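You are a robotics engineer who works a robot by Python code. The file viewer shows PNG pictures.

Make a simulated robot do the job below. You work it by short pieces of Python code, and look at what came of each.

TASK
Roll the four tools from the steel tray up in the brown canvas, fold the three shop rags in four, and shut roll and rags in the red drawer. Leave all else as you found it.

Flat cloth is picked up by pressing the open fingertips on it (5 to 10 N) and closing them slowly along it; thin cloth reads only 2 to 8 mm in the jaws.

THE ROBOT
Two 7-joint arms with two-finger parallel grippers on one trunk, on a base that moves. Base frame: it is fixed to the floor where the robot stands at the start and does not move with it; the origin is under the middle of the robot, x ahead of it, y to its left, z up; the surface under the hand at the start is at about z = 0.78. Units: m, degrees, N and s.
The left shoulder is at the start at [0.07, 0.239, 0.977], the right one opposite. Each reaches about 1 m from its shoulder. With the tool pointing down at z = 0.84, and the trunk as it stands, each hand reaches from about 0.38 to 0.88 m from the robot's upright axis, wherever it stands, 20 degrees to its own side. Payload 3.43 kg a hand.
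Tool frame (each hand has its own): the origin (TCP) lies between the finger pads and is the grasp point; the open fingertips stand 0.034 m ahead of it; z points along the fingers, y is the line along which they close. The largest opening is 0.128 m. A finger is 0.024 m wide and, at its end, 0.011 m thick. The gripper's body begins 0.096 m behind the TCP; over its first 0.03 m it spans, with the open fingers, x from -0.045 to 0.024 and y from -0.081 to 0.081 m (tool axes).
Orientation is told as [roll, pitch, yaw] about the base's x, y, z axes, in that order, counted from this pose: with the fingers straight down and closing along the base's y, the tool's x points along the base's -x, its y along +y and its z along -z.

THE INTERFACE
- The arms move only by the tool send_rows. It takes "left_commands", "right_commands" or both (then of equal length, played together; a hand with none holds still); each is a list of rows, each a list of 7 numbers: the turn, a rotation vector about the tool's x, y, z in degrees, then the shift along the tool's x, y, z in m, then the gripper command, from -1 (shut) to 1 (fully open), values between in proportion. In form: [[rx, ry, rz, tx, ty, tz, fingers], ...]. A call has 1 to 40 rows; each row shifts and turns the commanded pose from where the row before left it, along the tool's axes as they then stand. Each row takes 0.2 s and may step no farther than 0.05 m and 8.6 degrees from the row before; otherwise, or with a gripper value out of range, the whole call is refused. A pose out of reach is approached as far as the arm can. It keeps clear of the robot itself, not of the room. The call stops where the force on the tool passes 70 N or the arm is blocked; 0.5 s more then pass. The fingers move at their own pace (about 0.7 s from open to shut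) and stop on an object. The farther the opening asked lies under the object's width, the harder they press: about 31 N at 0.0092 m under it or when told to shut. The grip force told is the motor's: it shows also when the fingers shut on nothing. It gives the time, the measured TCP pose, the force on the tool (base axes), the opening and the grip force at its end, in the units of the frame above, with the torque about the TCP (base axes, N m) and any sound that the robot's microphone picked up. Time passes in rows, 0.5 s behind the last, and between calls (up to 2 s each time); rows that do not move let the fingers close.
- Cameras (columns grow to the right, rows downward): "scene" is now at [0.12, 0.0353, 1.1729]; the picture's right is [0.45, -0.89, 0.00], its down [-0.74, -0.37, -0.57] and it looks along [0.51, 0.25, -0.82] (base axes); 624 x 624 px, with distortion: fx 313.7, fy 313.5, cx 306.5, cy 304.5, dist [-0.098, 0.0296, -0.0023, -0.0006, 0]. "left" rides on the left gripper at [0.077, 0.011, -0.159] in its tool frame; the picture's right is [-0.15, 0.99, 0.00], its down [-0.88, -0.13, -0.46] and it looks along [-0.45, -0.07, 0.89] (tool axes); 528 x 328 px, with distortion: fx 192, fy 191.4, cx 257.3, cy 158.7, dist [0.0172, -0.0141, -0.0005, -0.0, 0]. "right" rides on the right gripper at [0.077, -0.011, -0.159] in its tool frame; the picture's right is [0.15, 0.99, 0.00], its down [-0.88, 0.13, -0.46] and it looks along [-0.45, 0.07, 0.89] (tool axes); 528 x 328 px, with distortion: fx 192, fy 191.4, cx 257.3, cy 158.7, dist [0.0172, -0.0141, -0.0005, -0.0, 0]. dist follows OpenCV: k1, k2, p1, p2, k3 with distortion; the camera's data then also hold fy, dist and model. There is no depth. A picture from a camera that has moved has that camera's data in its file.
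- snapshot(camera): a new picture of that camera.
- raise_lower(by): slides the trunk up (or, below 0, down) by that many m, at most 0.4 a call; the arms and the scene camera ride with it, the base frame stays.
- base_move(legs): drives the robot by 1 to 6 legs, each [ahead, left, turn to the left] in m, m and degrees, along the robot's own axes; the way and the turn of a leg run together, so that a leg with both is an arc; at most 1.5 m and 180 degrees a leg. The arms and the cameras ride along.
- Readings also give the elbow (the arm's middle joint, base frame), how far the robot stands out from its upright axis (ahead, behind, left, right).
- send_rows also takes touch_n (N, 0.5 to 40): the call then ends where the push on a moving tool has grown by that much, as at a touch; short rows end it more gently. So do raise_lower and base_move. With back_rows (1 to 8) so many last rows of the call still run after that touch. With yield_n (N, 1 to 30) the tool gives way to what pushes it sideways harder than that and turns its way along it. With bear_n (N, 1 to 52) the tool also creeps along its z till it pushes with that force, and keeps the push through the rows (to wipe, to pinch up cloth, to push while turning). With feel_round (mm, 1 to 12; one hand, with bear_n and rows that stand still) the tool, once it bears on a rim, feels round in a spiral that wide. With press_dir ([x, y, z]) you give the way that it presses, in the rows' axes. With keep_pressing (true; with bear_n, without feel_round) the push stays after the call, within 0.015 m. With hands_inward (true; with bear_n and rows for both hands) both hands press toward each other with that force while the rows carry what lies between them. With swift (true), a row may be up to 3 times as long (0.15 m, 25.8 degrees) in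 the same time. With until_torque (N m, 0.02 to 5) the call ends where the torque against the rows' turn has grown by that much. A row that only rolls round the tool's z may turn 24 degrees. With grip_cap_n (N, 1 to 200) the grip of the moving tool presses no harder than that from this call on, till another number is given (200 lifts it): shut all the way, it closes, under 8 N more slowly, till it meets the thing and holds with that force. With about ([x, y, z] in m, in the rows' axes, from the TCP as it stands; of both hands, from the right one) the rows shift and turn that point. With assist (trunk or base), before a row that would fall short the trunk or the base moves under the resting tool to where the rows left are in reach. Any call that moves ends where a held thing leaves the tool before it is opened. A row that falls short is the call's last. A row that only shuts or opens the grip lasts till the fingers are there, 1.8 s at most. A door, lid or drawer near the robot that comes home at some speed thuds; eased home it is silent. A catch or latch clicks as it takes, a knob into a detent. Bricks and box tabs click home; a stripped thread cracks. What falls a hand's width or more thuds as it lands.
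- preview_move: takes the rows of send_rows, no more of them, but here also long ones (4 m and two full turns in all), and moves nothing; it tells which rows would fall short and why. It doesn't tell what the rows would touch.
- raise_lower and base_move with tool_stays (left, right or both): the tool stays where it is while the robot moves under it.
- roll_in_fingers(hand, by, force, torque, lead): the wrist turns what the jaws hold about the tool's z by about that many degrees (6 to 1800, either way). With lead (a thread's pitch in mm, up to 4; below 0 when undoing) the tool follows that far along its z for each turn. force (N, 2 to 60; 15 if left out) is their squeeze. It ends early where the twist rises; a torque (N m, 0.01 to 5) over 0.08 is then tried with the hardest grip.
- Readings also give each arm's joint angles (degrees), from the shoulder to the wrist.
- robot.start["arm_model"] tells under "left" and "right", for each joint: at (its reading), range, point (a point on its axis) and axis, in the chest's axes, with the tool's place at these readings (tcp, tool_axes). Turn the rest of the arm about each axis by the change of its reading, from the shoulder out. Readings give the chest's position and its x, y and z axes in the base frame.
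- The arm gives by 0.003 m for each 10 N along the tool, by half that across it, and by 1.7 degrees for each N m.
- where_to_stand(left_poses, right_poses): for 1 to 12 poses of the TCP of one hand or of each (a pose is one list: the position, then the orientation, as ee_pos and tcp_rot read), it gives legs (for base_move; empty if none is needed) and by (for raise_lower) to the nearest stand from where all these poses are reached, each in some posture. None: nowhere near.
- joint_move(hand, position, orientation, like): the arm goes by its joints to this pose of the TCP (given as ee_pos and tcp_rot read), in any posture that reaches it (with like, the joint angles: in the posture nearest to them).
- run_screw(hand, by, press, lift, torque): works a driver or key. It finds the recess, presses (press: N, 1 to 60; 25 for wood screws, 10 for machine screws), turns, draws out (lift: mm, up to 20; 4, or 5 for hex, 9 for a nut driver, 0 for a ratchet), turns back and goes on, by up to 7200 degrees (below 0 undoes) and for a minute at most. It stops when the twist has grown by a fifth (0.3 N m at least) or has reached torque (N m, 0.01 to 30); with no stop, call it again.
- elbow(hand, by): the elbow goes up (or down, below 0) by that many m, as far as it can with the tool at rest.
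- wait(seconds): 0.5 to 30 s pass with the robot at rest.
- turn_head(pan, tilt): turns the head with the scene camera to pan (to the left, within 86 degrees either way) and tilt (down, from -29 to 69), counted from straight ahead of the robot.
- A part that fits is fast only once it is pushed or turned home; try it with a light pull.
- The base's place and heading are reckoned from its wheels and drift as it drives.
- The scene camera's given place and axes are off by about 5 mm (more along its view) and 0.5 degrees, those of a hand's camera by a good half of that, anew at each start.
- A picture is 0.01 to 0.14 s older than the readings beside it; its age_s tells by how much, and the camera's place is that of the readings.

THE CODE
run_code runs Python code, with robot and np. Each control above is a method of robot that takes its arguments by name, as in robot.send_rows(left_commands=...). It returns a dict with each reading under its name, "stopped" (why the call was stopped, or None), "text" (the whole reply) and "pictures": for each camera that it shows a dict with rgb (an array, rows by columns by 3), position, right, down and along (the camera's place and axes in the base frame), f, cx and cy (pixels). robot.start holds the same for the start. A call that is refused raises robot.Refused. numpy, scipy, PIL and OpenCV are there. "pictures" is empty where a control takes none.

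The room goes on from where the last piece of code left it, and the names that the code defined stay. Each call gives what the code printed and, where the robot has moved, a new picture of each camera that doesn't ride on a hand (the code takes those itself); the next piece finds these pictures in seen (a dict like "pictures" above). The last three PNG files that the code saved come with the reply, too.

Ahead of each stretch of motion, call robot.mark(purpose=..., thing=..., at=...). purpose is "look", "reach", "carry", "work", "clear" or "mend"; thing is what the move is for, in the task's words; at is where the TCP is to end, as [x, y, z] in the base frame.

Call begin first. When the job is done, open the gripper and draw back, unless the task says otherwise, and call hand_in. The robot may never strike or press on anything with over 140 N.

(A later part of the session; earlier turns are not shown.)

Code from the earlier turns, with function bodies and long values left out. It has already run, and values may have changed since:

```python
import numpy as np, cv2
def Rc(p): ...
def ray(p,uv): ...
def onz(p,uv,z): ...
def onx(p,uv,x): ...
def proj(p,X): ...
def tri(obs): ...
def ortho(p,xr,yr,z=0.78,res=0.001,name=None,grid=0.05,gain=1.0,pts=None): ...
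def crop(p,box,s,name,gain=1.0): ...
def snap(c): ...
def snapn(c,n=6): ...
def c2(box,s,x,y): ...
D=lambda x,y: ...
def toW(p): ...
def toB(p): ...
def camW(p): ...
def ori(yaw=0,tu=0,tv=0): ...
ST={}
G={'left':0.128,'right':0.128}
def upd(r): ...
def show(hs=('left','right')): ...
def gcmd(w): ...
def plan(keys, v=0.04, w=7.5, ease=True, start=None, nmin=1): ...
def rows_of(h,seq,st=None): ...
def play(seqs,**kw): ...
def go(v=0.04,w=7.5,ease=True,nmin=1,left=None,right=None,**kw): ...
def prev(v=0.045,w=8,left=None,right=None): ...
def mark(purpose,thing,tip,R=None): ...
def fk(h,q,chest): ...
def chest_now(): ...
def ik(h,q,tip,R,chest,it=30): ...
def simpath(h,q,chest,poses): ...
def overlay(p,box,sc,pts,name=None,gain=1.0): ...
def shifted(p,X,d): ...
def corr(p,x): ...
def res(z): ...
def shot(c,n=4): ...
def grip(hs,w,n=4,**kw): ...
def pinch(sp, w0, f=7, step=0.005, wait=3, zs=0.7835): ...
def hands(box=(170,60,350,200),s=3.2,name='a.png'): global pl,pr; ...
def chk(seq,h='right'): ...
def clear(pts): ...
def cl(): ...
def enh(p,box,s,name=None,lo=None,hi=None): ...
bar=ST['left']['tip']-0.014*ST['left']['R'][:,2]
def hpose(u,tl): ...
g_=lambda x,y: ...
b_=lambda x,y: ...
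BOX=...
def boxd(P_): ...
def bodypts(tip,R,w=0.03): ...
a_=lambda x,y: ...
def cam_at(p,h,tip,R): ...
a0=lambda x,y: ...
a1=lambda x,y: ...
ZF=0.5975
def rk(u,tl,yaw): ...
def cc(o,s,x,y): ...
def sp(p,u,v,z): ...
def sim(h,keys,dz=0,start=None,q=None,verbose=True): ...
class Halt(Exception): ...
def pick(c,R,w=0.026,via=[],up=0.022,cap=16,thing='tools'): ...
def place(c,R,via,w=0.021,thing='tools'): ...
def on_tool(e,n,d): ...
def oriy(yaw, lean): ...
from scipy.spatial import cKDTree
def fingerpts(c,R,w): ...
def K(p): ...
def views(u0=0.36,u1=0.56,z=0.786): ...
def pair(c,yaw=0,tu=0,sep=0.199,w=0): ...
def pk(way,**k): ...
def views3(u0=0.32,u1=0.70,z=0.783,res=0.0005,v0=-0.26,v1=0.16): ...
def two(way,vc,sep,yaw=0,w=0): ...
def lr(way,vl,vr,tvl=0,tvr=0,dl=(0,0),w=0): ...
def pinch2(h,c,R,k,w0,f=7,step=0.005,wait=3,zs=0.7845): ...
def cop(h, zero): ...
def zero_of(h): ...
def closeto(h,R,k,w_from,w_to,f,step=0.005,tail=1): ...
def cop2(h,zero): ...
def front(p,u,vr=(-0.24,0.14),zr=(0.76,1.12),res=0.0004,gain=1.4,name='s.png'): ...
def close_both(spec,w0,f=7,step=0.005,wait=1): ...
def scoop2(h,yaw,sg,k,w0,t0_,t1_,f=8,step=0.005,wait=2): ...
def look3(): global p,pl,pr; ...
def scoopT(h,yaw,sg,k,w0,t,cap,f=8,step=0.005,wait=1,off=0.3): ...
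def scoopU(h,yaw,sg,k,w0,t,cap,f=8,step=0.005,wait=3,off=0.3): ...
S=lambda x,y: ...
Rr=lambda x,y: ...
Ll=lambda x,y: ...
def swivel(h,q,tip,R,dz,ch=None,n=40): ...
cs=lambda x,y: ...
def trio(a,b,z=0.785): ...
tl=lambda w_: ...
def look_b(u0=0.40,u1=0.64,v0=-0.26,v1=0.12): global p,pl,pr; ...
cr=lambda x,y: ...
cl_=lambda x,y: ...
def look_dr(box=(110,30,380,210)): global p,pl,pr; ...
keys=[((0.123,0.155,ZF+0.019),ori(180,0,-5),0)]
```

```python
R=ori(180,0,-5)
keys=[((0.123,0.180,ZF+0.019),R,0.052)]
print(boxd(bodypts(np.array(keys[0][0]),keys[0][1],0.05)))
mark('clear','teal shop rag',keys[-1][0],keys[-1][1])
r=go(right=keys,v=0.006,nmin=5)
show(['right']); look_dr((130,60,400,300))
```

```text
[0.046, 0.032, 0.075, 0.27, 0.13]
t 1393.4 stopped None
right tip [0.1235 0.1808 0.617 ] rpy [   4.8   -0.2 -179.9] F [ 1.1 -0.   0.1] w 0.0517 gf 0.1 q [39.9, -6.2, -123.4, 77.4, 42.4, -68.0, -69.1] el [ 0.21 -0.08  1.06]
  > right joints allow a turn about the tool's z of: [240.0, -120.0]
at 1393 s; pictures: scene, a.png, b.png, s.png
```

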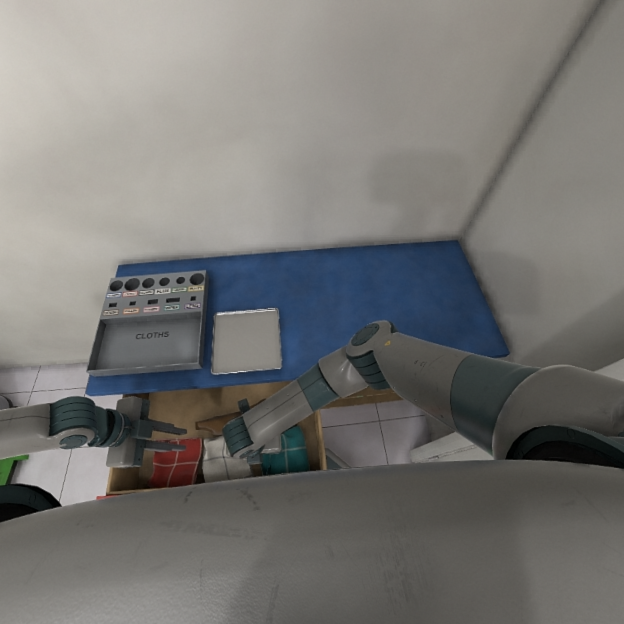

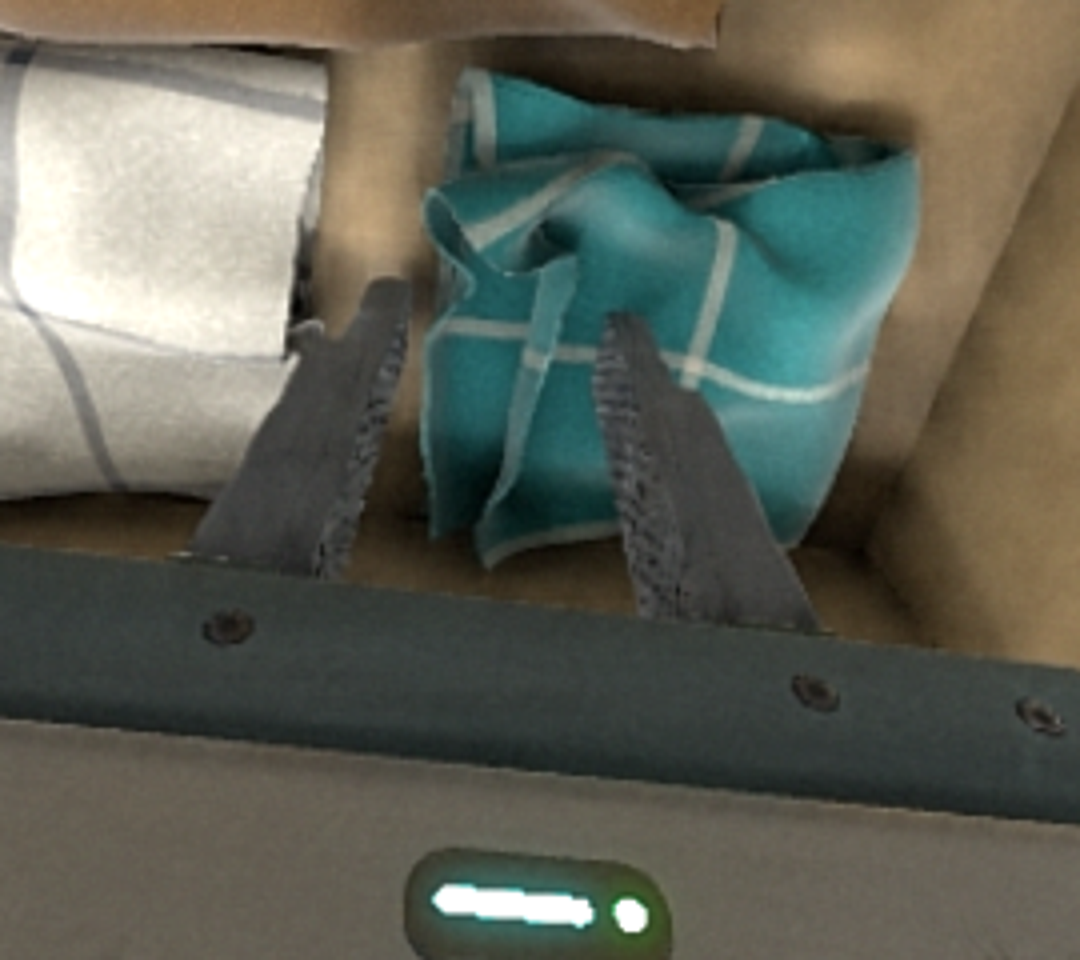

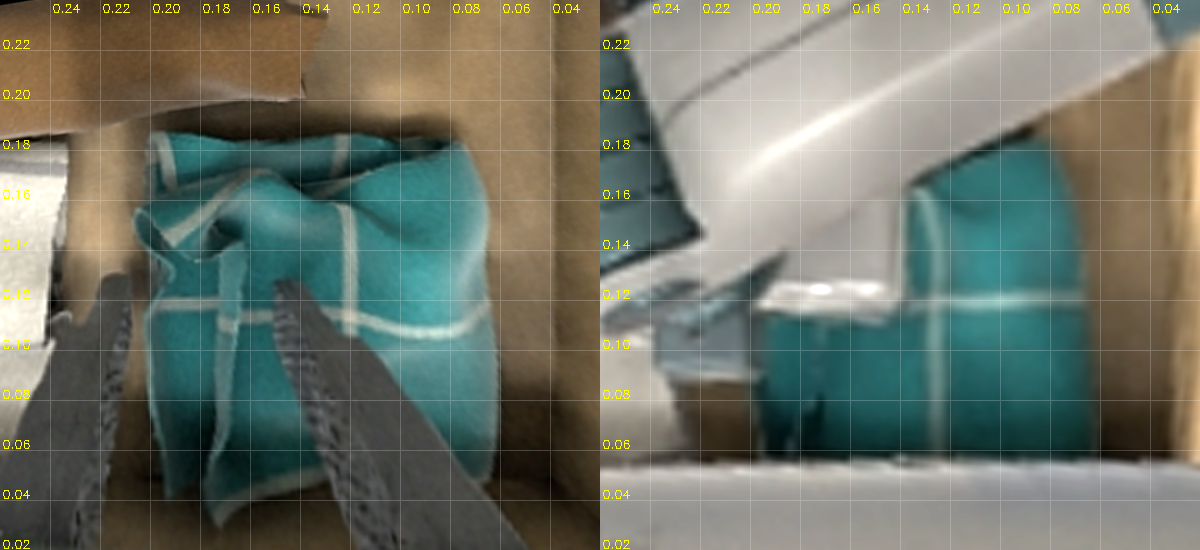

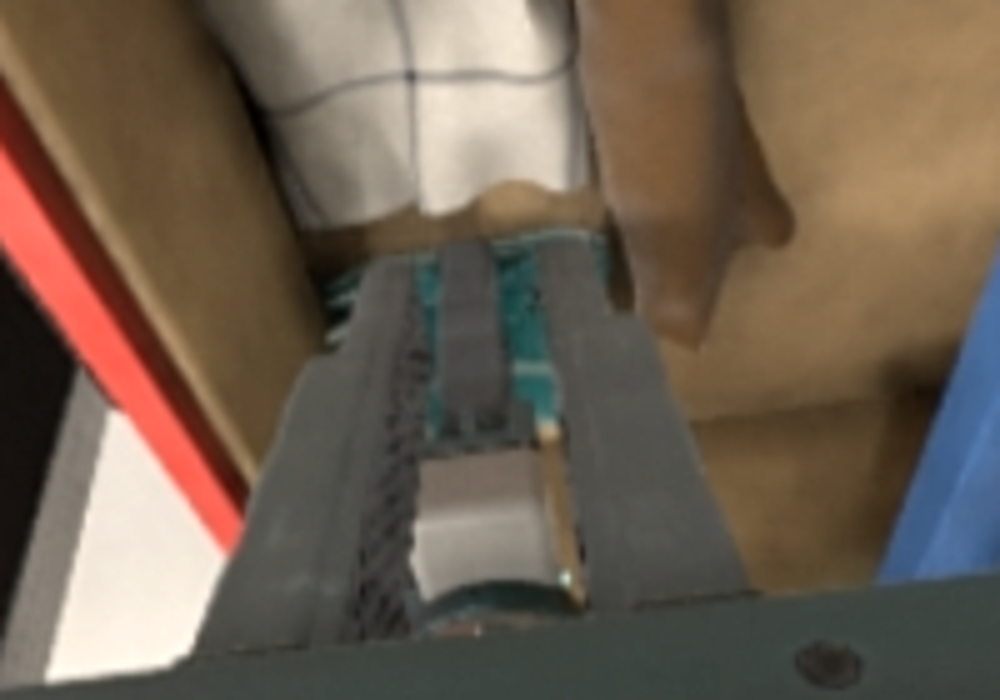

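```python
R=ori(180,0,-5)
keys=[((0.127,0.187,ZF+0.016),R,0.042),((0.131,0.206,ZF+0.015),R,0.02)]
mark('work','teal shop rag',keys[-1][0],keys[-1][1])
r=go(right=keys,v=0.005,nmin=5)
show(['right']); look_dr((130,60,400,300))
```

```text
t 1395.1 stopped None
right tip [0.1306 0.2058 0.612 ] rpy [  5.1   0.  179.7] F [ 0.4 -0.5  0.5] w 0.0217 gf 0.0 q [38.8, -9.5, -122.5, 71.6, 43.9, -67.4, -71.4] el [ 0.2  -0.05  1.06]
  > right joints allow a turn about the tool's z of: [210.0, -80.0]
at 1395 s; pictures: scene, a.png, b.png, s.png
```

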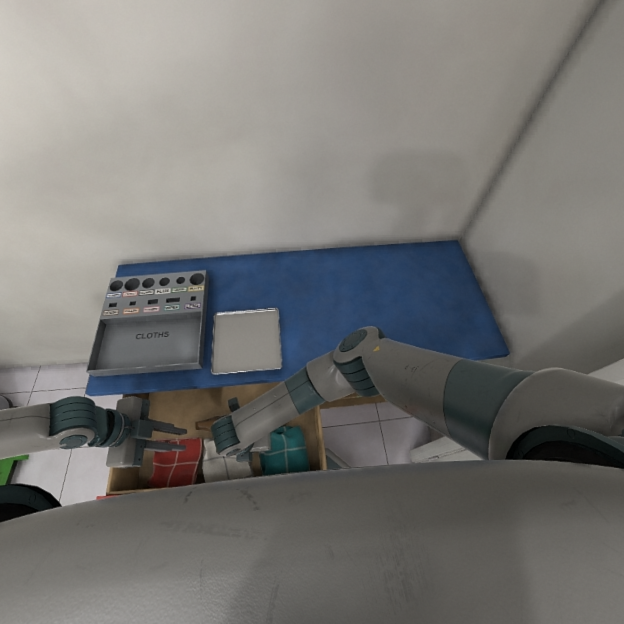

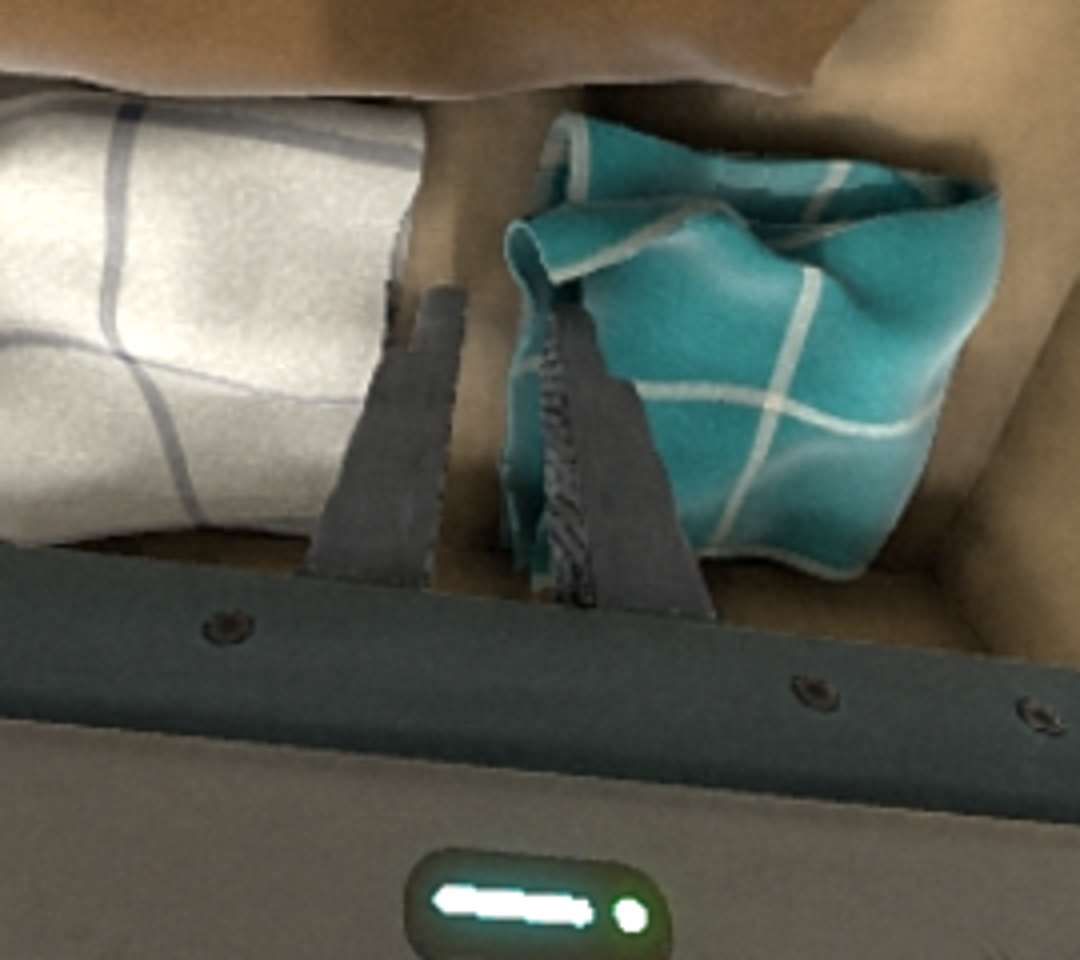

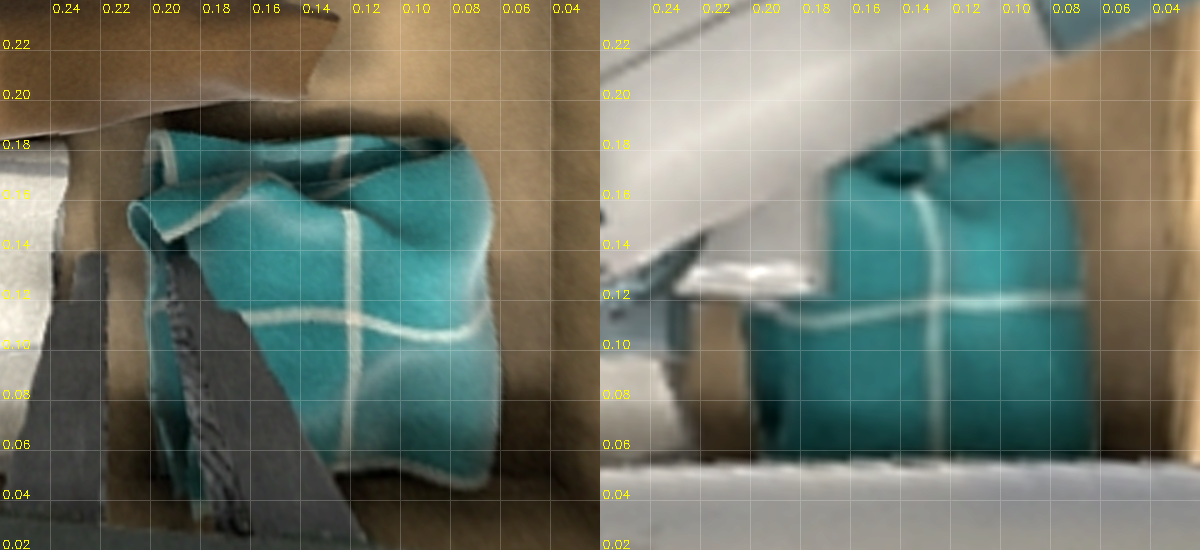

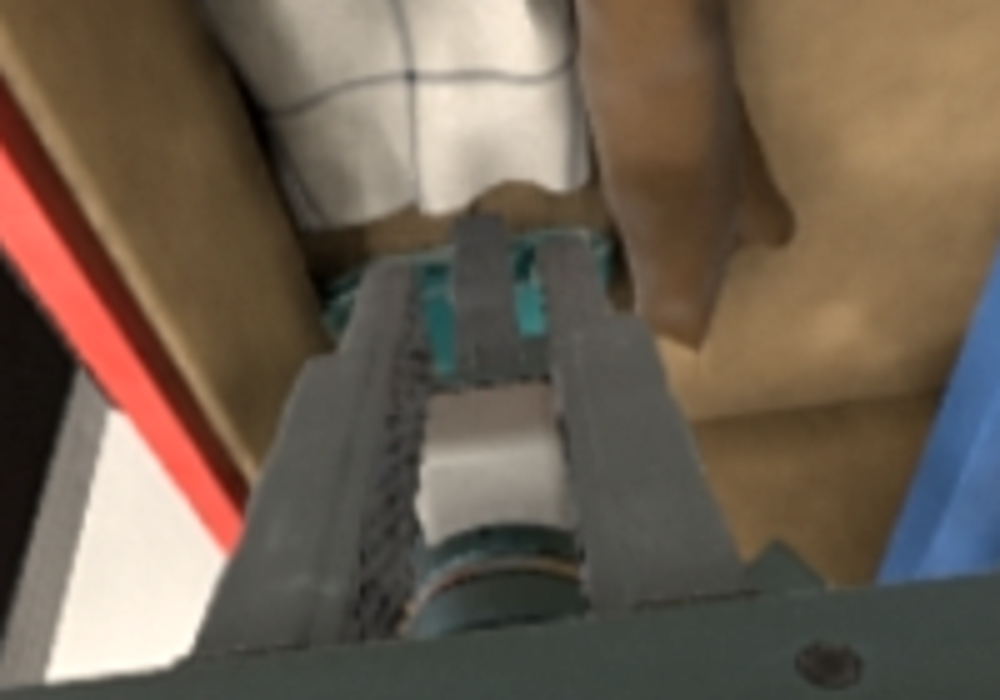

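```python
keys=[((0.148,0.201,ZF+0.016),ori(180,5,-5),0.016),((0.170,0.202,ZF+0.017),ori(180,11,-5),0.016)]
for k in keys: print(boxd(bodypts(np.array(k[0]),k[1],0.016)))
prev(right=keys)
mark('work','teal shop rag',keys[-1][0],keys[-1][1])
r=go(right=keys,v=0.006,nmin=6)
show(['right']); look_dr((130,60,400,300))
```

```text
[0.038, 0.044, 0.095, 0.249, 0.11]
[0.041, 0.049, 0.096, 0.248, 0.108]
2 rows: every row is in reach
t 1397.0 stopped None
right tip [0.1702 0.2023 0.615 ] rpy [   5.1   11.3 -179.5] F [0.3 0.1 0.6] w 0.0156 gf 0.1 q [36.8, -8.4, -120.9, 72.7, 29.9, -73.1, -67.5] el [ 0.19 -0.06  1.05]
  > right joints allow a turn about the tool's z of: [190.0, -80.0]
at 1397 s; pictures: scene, a.png, b.png, s.png
```

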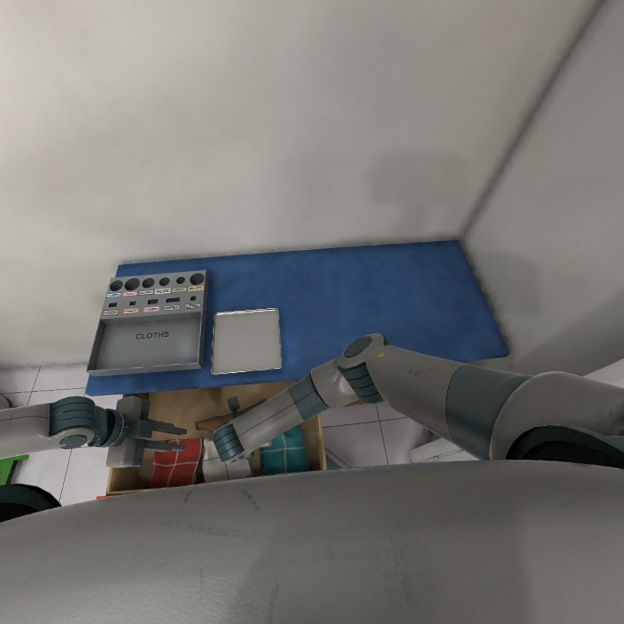

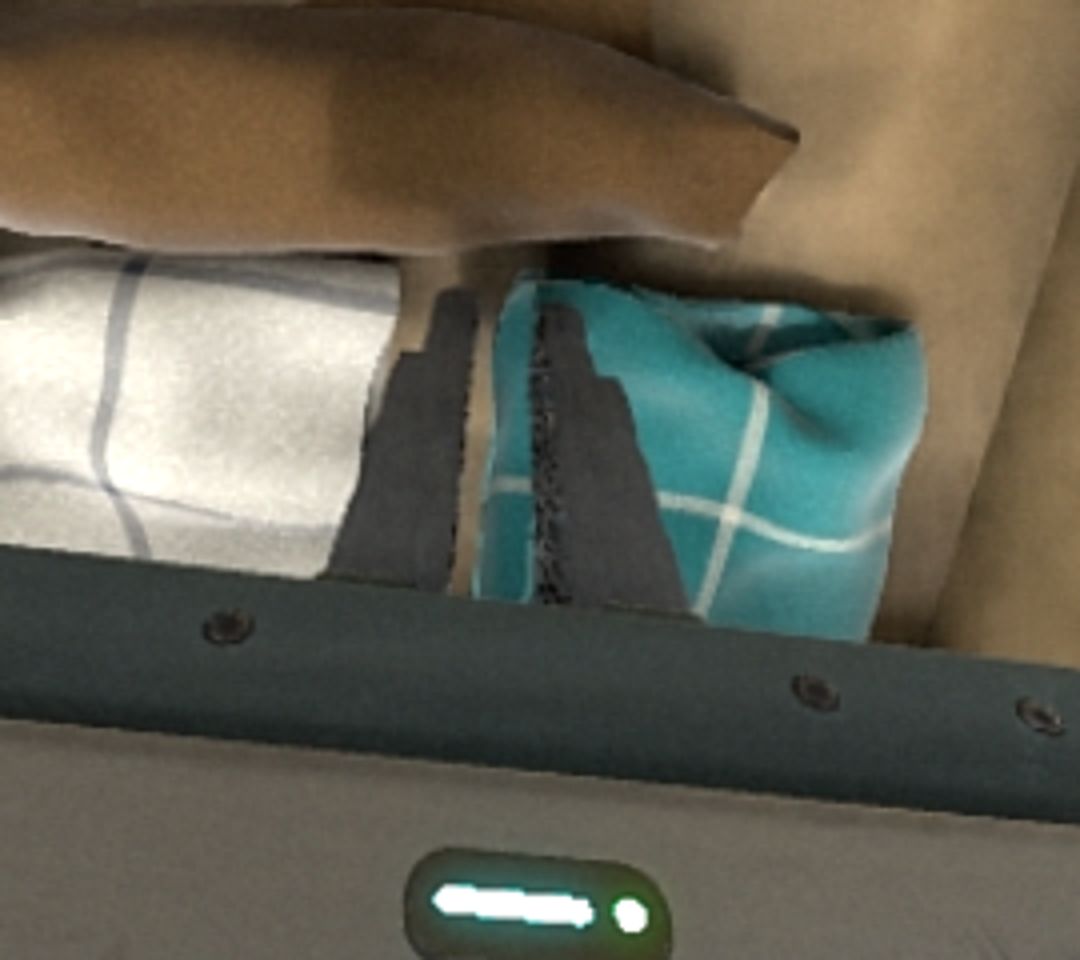

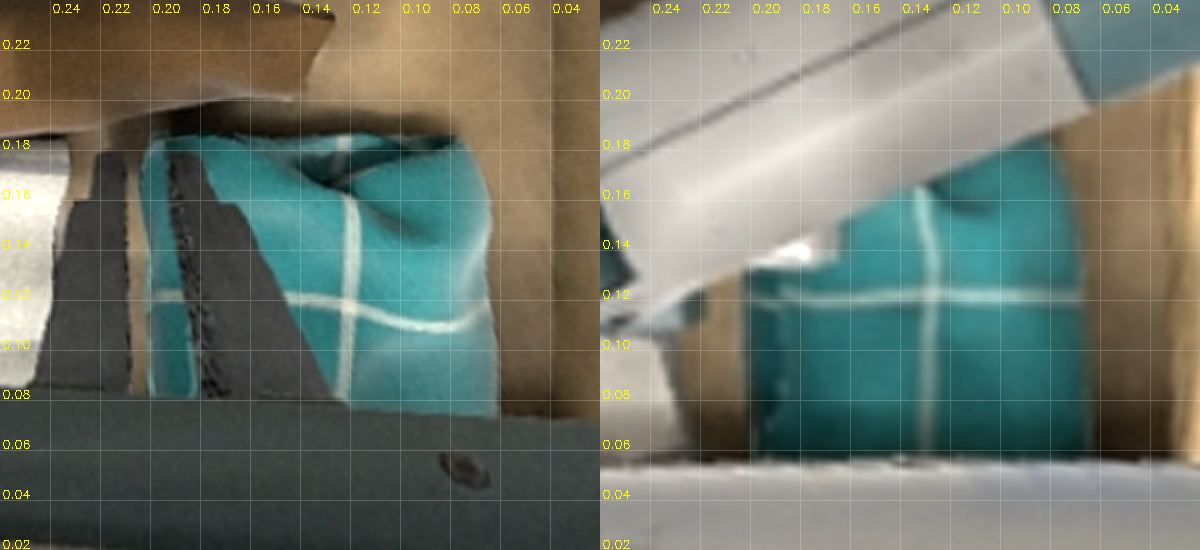

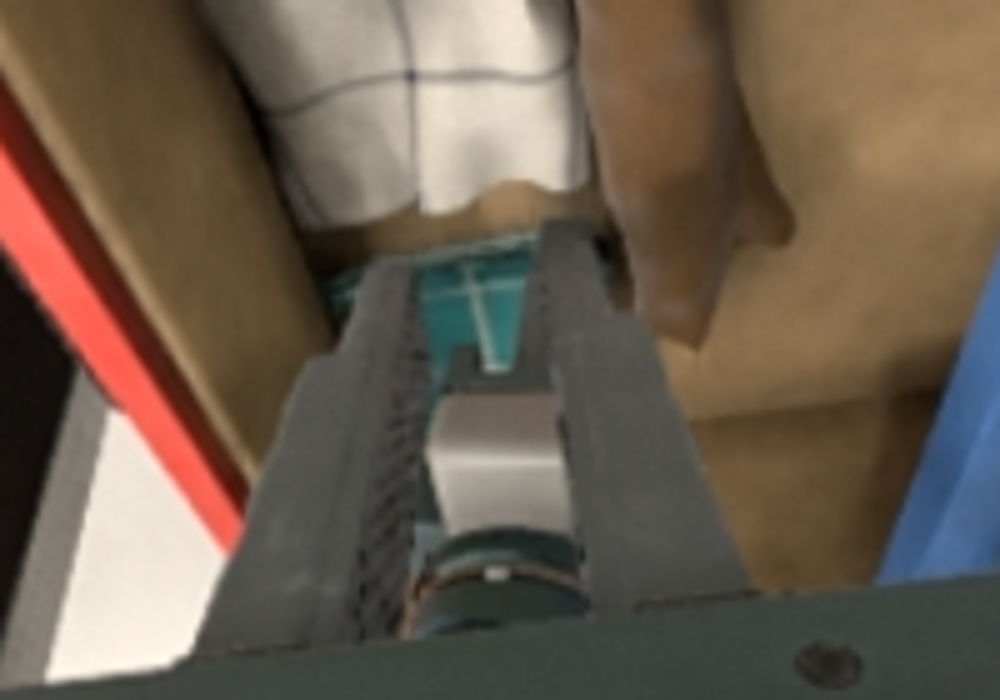

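```python
keys=[((0.170,0.201,ZF+0.05),ori(180,11,-5),0.016),((0.15,0.16,ZF+0.105),ori(180,5,-5),0.05)]
for k in keys: print(boxd(bodypts(np.array(k[0]),k[1],k[2])))
mark('clear','teal shop rag',keys[-1][0],keys[-1][1])
r=go(right=keys,v=0.02)
show(['right']); look_dr((130,60,400,300))
```

```text
[0.066, 0.055, 0.099, 0.252, 0.109]
[0.108, 0.08, 0.082, 0.302, 0.153]
t 1398.9 stopped None
right tip [0.15   0.1596 0.7026] rpy [   4.6    4.9 -179.4] F [ 0.6 -0.4  0.3] w 0.0498 gf 0.0 q [43.7, 0.2, -116.8, 96.3, 36.5, -82.8, -65.4] el [ 0.24 -0.12  1.08]
  > right joints allow a turn about the tool's z of: [240.0, -130.0]
at 1399 s; pictures: scene, a.png, b.png, s.png
```

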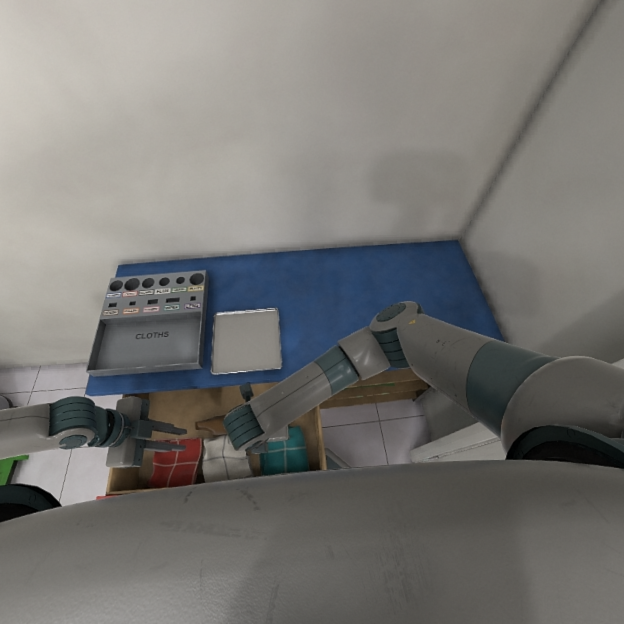

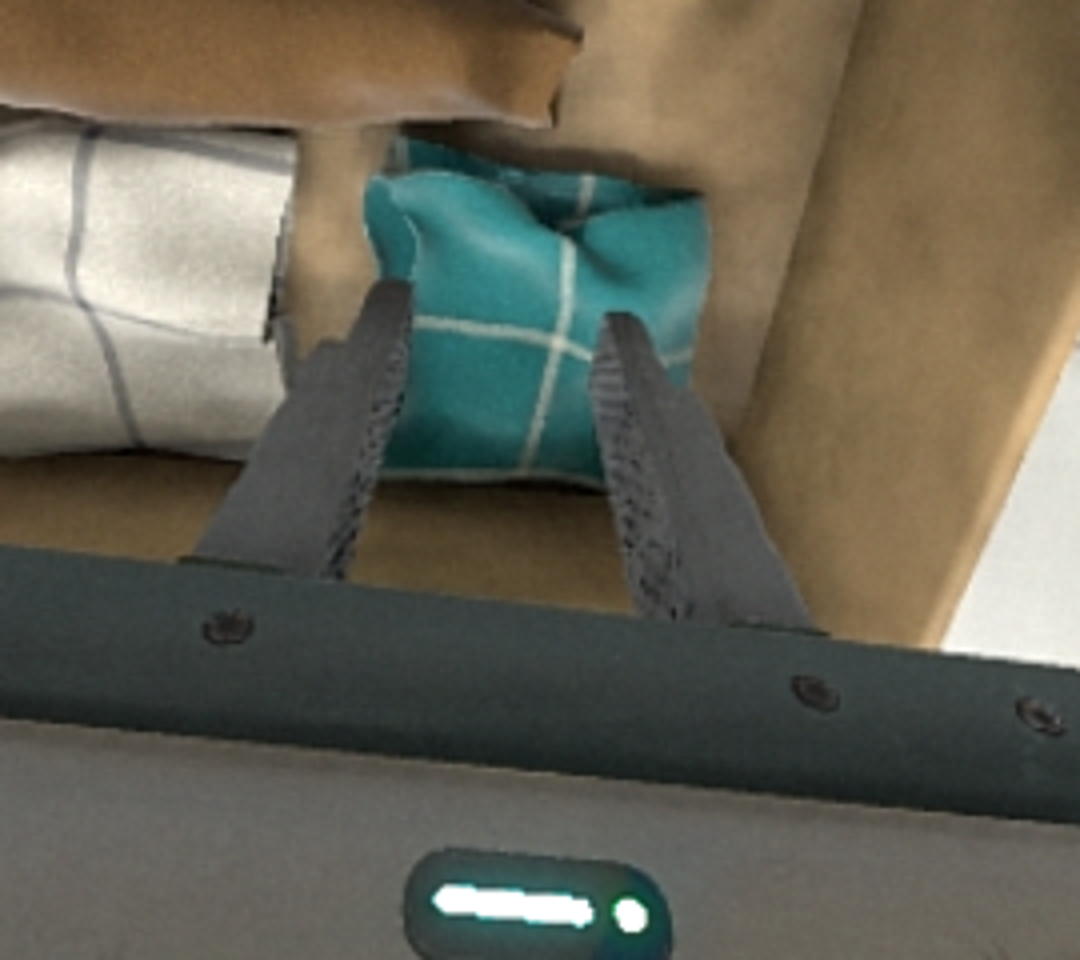

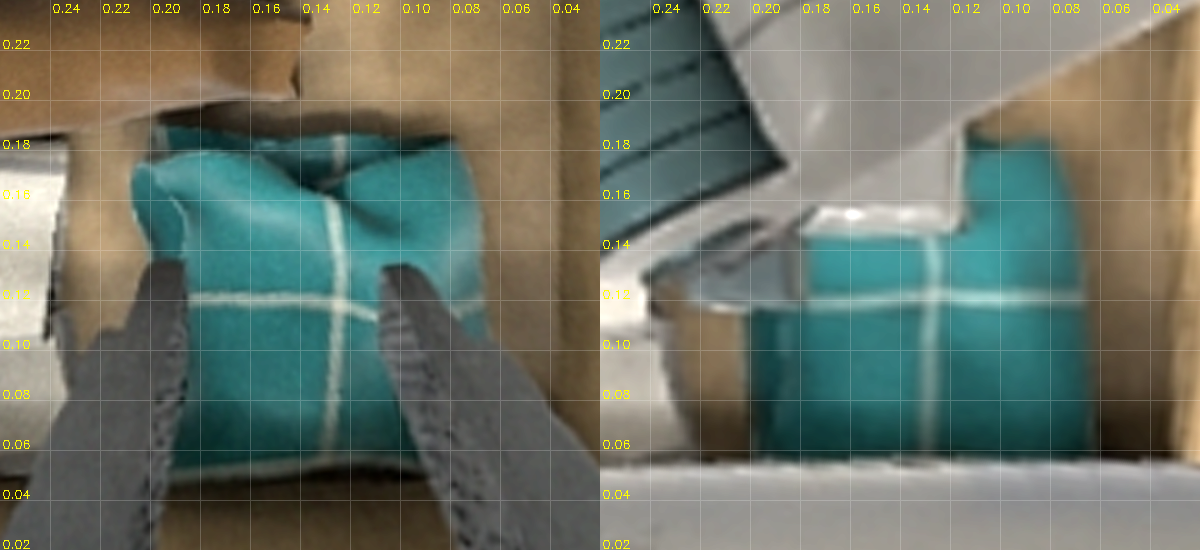

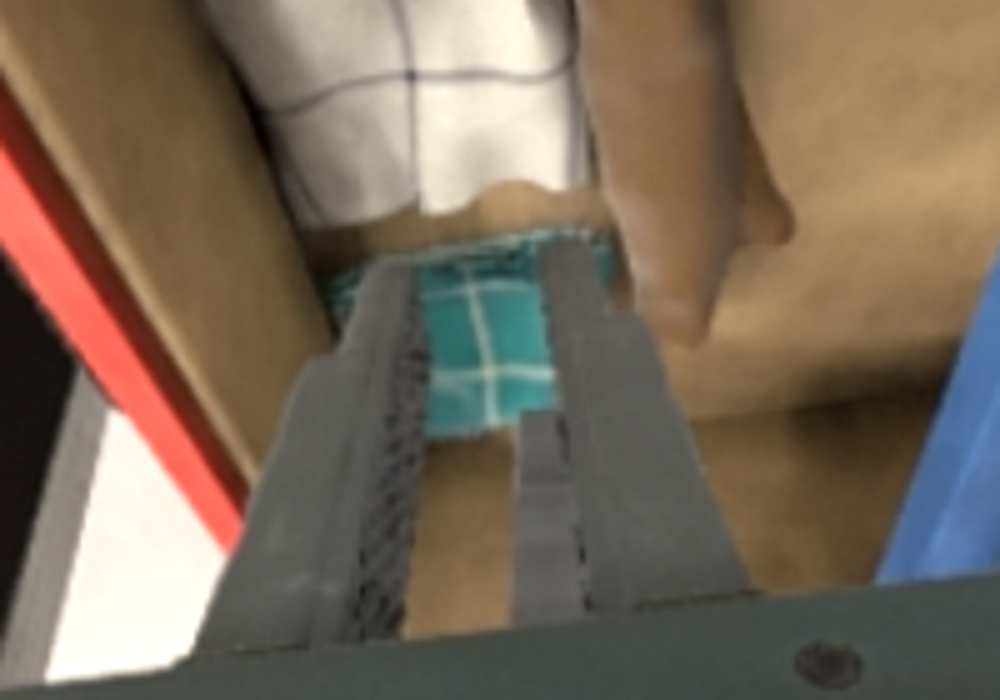

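```python
p=shot('scene',4); pr=shot('right',4); pl=shot('left',4)
crop(pr,(0,0,528,328),3,'a.png',1.5); crop(pl,(0,0,528,328),3,'b.png',1.5); crop(p,(90,360,350,500),6,'s.png',1.7)
print(tri([(pr,c2((130,60),4,557,342)),(pl,c2((160,80),5,490,374))]))
```

```text
(array([0.1225, 0.128 , 0.6162]), [array([0. , 0.5]), array([ 0.2, -0.1])])
at 1399 s; pictures: a.png, b.png, s.png
```

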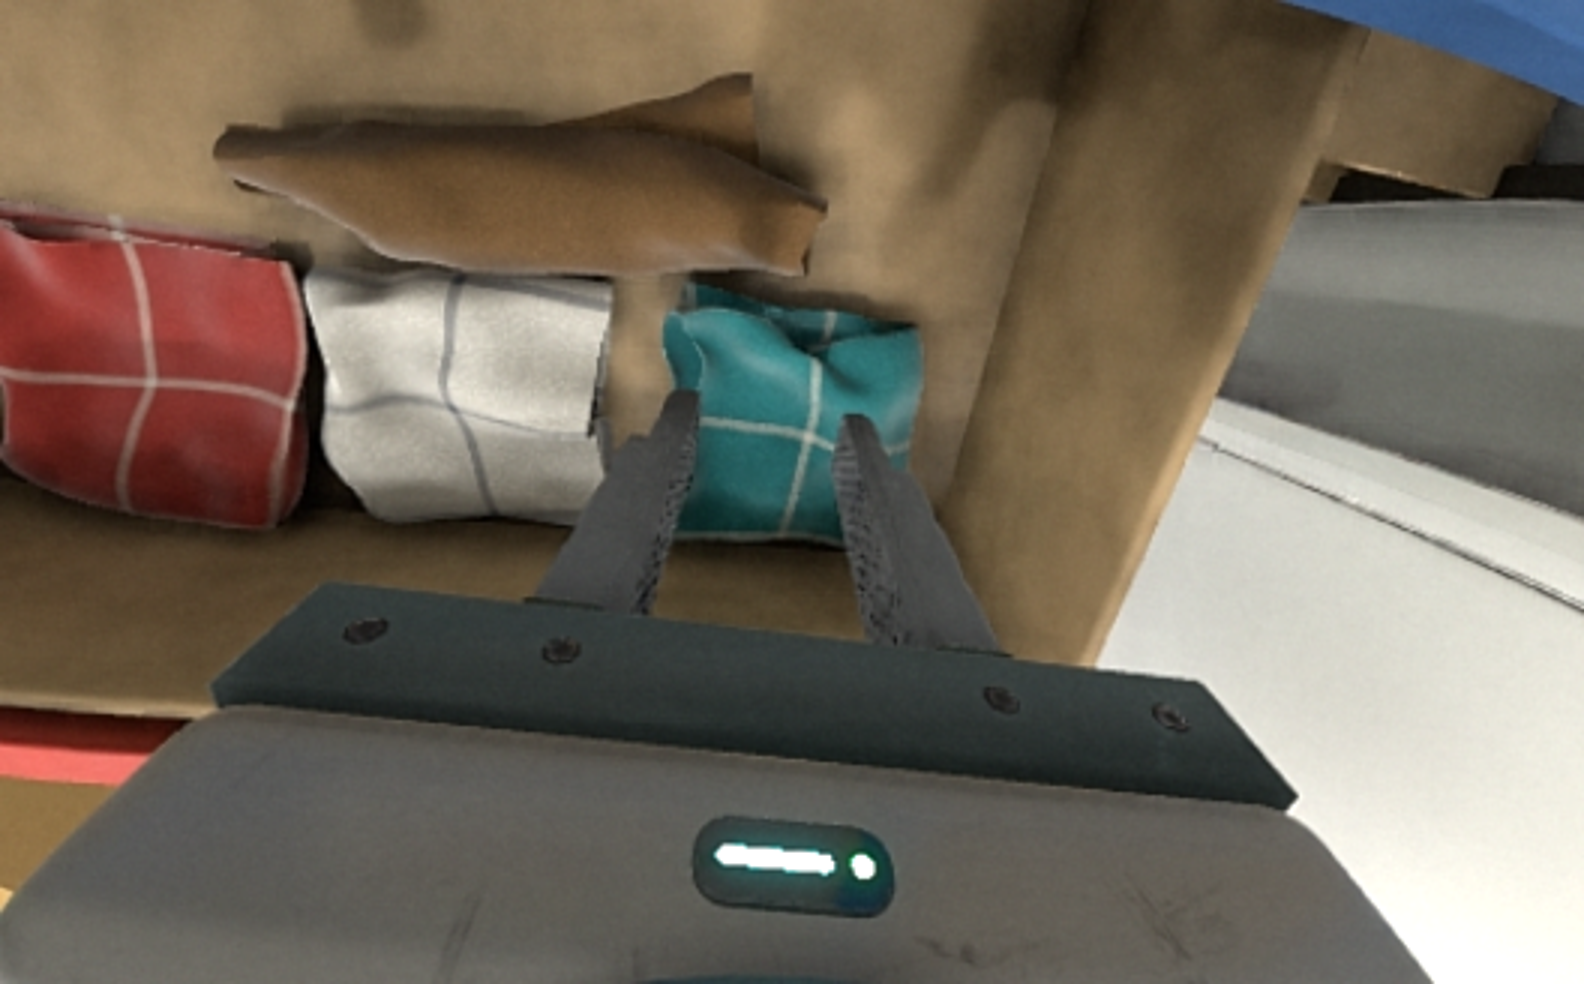

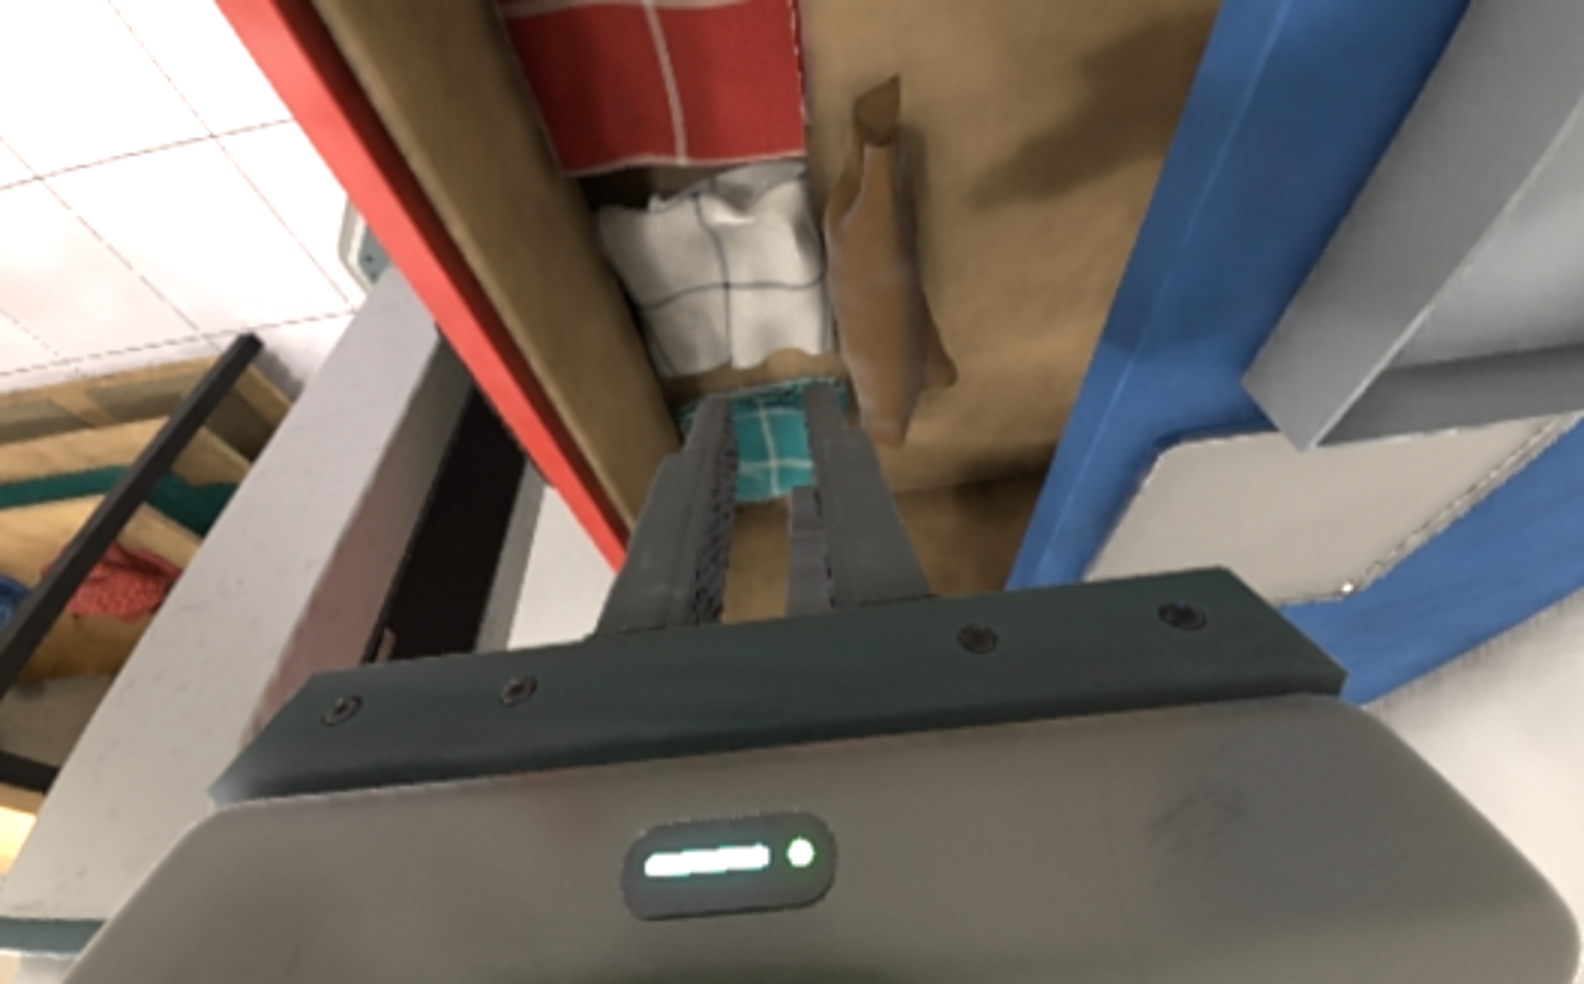

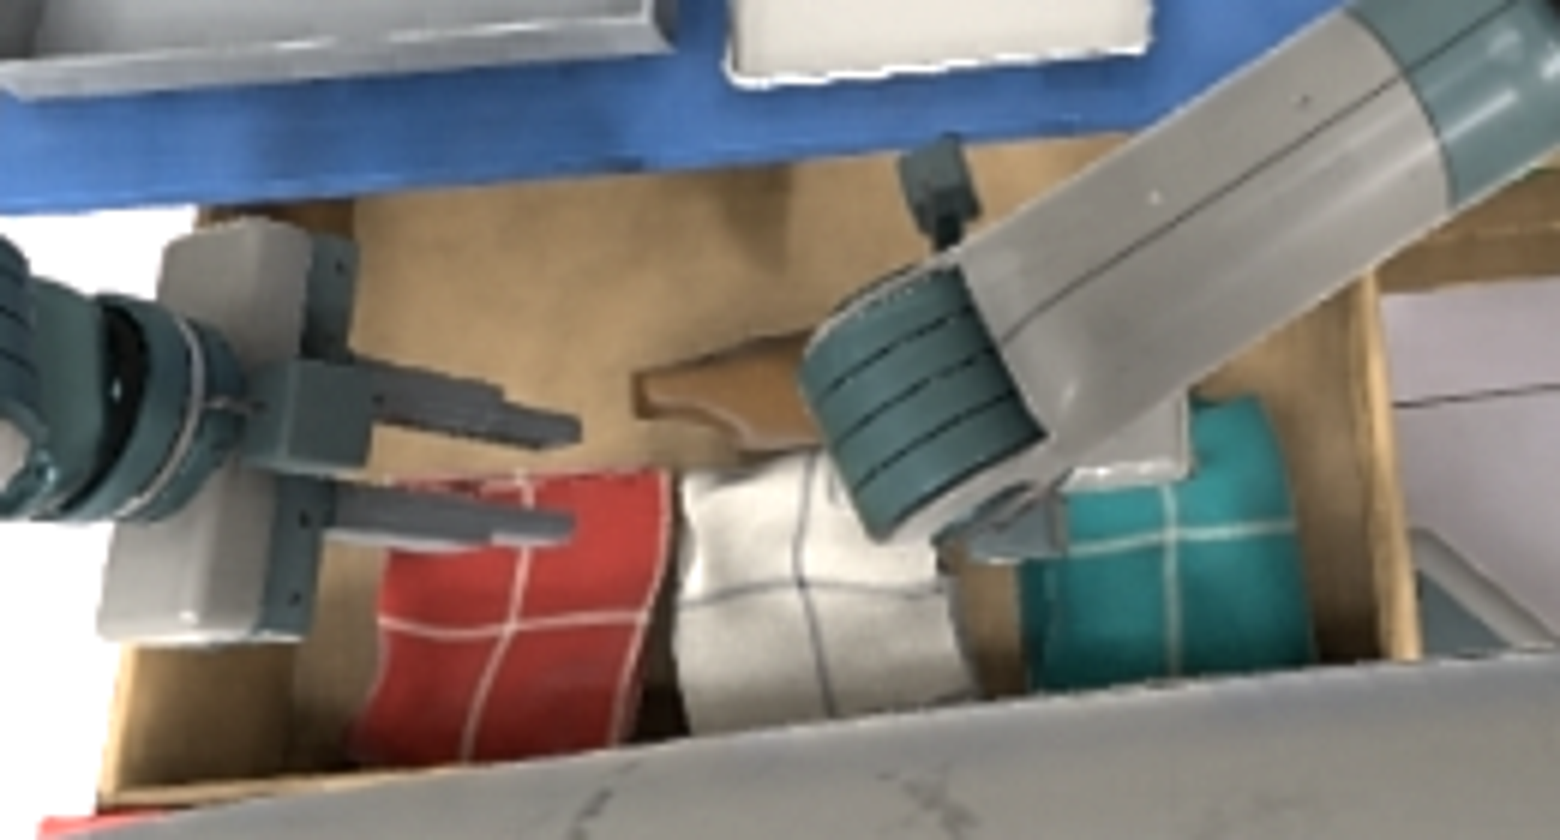

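```python
print(bar, chest_now()[0])
kR=[((0.15,0.12,0.80),ori(180,3,-3),0.06),((0.22,0.0,0.88),ori(180,0,0),0.08),((0.33,-0.08,0.92),ori(180,0,0),0.08)]
sim('right',kR)
Rh=ori(-90,4)
t_h=hpose(-0.015,4)[0]; print(t_h)
kL=[((0.05,0.32,0.785),ori(-90,2,-10),0.025),(t_h-0.075*Rh[:,2],Rh,0.025),(t_h-0.035*Rh[:,2],Rh,0.025)]
sim('left',kL)
prev(left=kL); prev(right=kR)
```

```text
[0.2334 0.305  0.696 ] [-0.1142  0.0906  1.3942]
right [0.15 0.12 0.8 ] clear 0.204 err 0.000 [  50.    7. -113.  116.   42.  -91.  -61.] [ 0.28 -0.17  1.11]
right [0.22 0.   0.88] clear 0.106 err 0.000 [  63.   28. -108.  130.   52.  -84.  -72.] [ 0.3  -0.32  1.21]
right [ 0.33 -0.08  0.92] clear 0.052 err 0.000 [  73.   40. -105.  122.   65.  -76.  -93.] [ 0.28 -0.4   1.28]
[-0.014  0.305  0.682]
left [0.05  0.32  0.785] clear 0.545 err 0.000 [ 19.  60. -96. 136.  13. -65.  -1.] [0.03 0.68 1.17]
left [-0.019  0.305  0.757] clear 0.643 err 0.000 [  9.  50. -99. 134.  -2. -84.   6.] [-0.01  0.63  1.1 ]
left [-0.016  0.305  0.717] clear 0.666 err 0.000 [  9.  48. -99. 127.  -2. -78.   6.] [-0.01  0.63  1.09]
6 rows: every row is in reach
10 rows: every row is in reach
at 1399 s; pictures: scene
```

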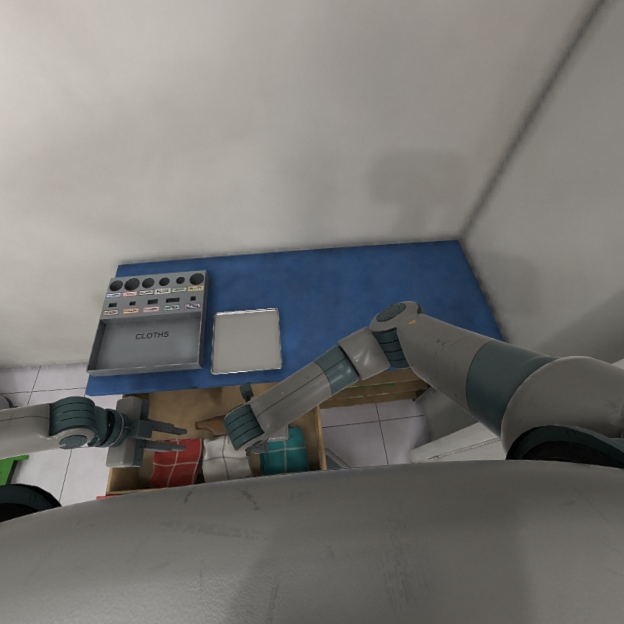

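```python
kL=[((0.035,0.318,0.787),ori(-90,2,-9),0.025),(t_h-0.088*Rh[:,2],Rh,0.025),(t_h-0.035*Rh[:,2],Rh,0.025)]
push=[hpose(-0.015,4),hpose(0.08,8),hpose(0.17,15),hpose(0.2505,20)]
sim('left',kL+push)
prev(left=kL+push,v=0.02)
print(robot.start['arm_model']['left'])
s=plan({'left':kL},0.01,3,False)['left']
print([ (boxd(np.array([a+b@np.array([x,y,z]) for x in(-0.012,0.012) for y in(-0.024,0.024) for z in (0,-0.02)]))[1]) for a,b,_ in s], BOX)
```

```text
left [0.035 0.318 0.787] clear 0.548 err 0.000 [ 17.  59. -96. 137.  10. -68.   1.] [0.02 0.68 1.16]
left [-0.02   0.305  0.77 ] clear 0.648 err 0.000 [  9.  50. -99. 136.  -2. -86.   6.] [-0.01  0.64  1.1 ]
left [-0.016  0.305  0.717] clear 0.666 err 0.000 [  9.  48. -99. 127.  -2. -78.   6.] [-0.01  0.63  1.09]
left [-0.014  0.305  0.682] clear 0.666 err 0.000 [  9.  46. -99. 120.  -2. -74.   6.] [-0.01  0.62  1.08]
left [0.082 0.305 0.682] clear 0.616 err 0.000 [ 16.  46. -96. 118.   4. -72.   3.] [0.04 0.61 1.09]
left [0.174 0.305 0.682] clear 0.556 err 0.000 [ 21.  45. -93. 114.   4. -69.   1.] [0.07 0.61 1.09]
left [0.255 0.305 0.683] clear 0.497 err 0.000 [ 26.  43. -91. 109.   5. -65.  -2.] [0.09 0.6  1.09]
27 rows: every row is in reach
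{'at': [143.61, 87.51, -126.29, 134.2, 103.63, -100.85, 47.35], 'range': [[-66.0, 170.0], [-23.0, 147.0], [-147.0, 147.0], [2.0, 144.0], [-164.0, 164.0], [-115.0, 115.0], [-172.0, 172.0]], 'point': [[0.0667, 0.1615, 0.0009], [0.0667, 0.2376, 0.001], [0.07, 0.366, 0.0058], [0.1088, 0.6644, 0.0267], [0.2028, 0.6092, 0.0548], [0.3551, 0.444, 0.0982], [0.3553, 0.4441, 0.0432]], 'axis': [[0.0, -1.0, -0.0019], [-0.807, -0.0011, 0.5906], [-0.0257, -0.999, -0.037], [0.3013, 0.0275, -0.9531], [-0.6655, 0.722, -0.1895], [-0.7347, -0.6784, -0.0046], [-0.0043, -0.0021, 1.0]], 'slides': [False, False, False, False, False, False, False], 'tcp': [0.3561, 0.4445, -0.1378], 'tool_axes': [[-1.0, -0.0012, -0.0043], [-0.0012, 1.0, 0.0021], [0.0043, 0.0021, -1.0]]}
[0.072, 0.065, 0.058, 0.051, 0.045, 0.039, 0.035, 0.032, 0.031, 0.03, 0.029, 0.027, 0.028, 0.027, 0.026, 0.024, 0.022, 0.019, 0.013, 0.008, 0.008, 0.007, 0.006, 0.005] [((0.278, -0.53, 0.752), (0.72, 0.64, 0.78)), ((0.012, 0.005, 0.6), (0.046, 0.565, 0.757)), ((0.03, 0.02, 0.6), (0.45, 0.036, 0.745)), ((0.03, 0.544, 0.6), (0.45, 0.56, 0.745)), ((0.322, 0.328, 0.78), (0.66, 0.63, 0.822))]
at 1399 s; pictures: scene
```

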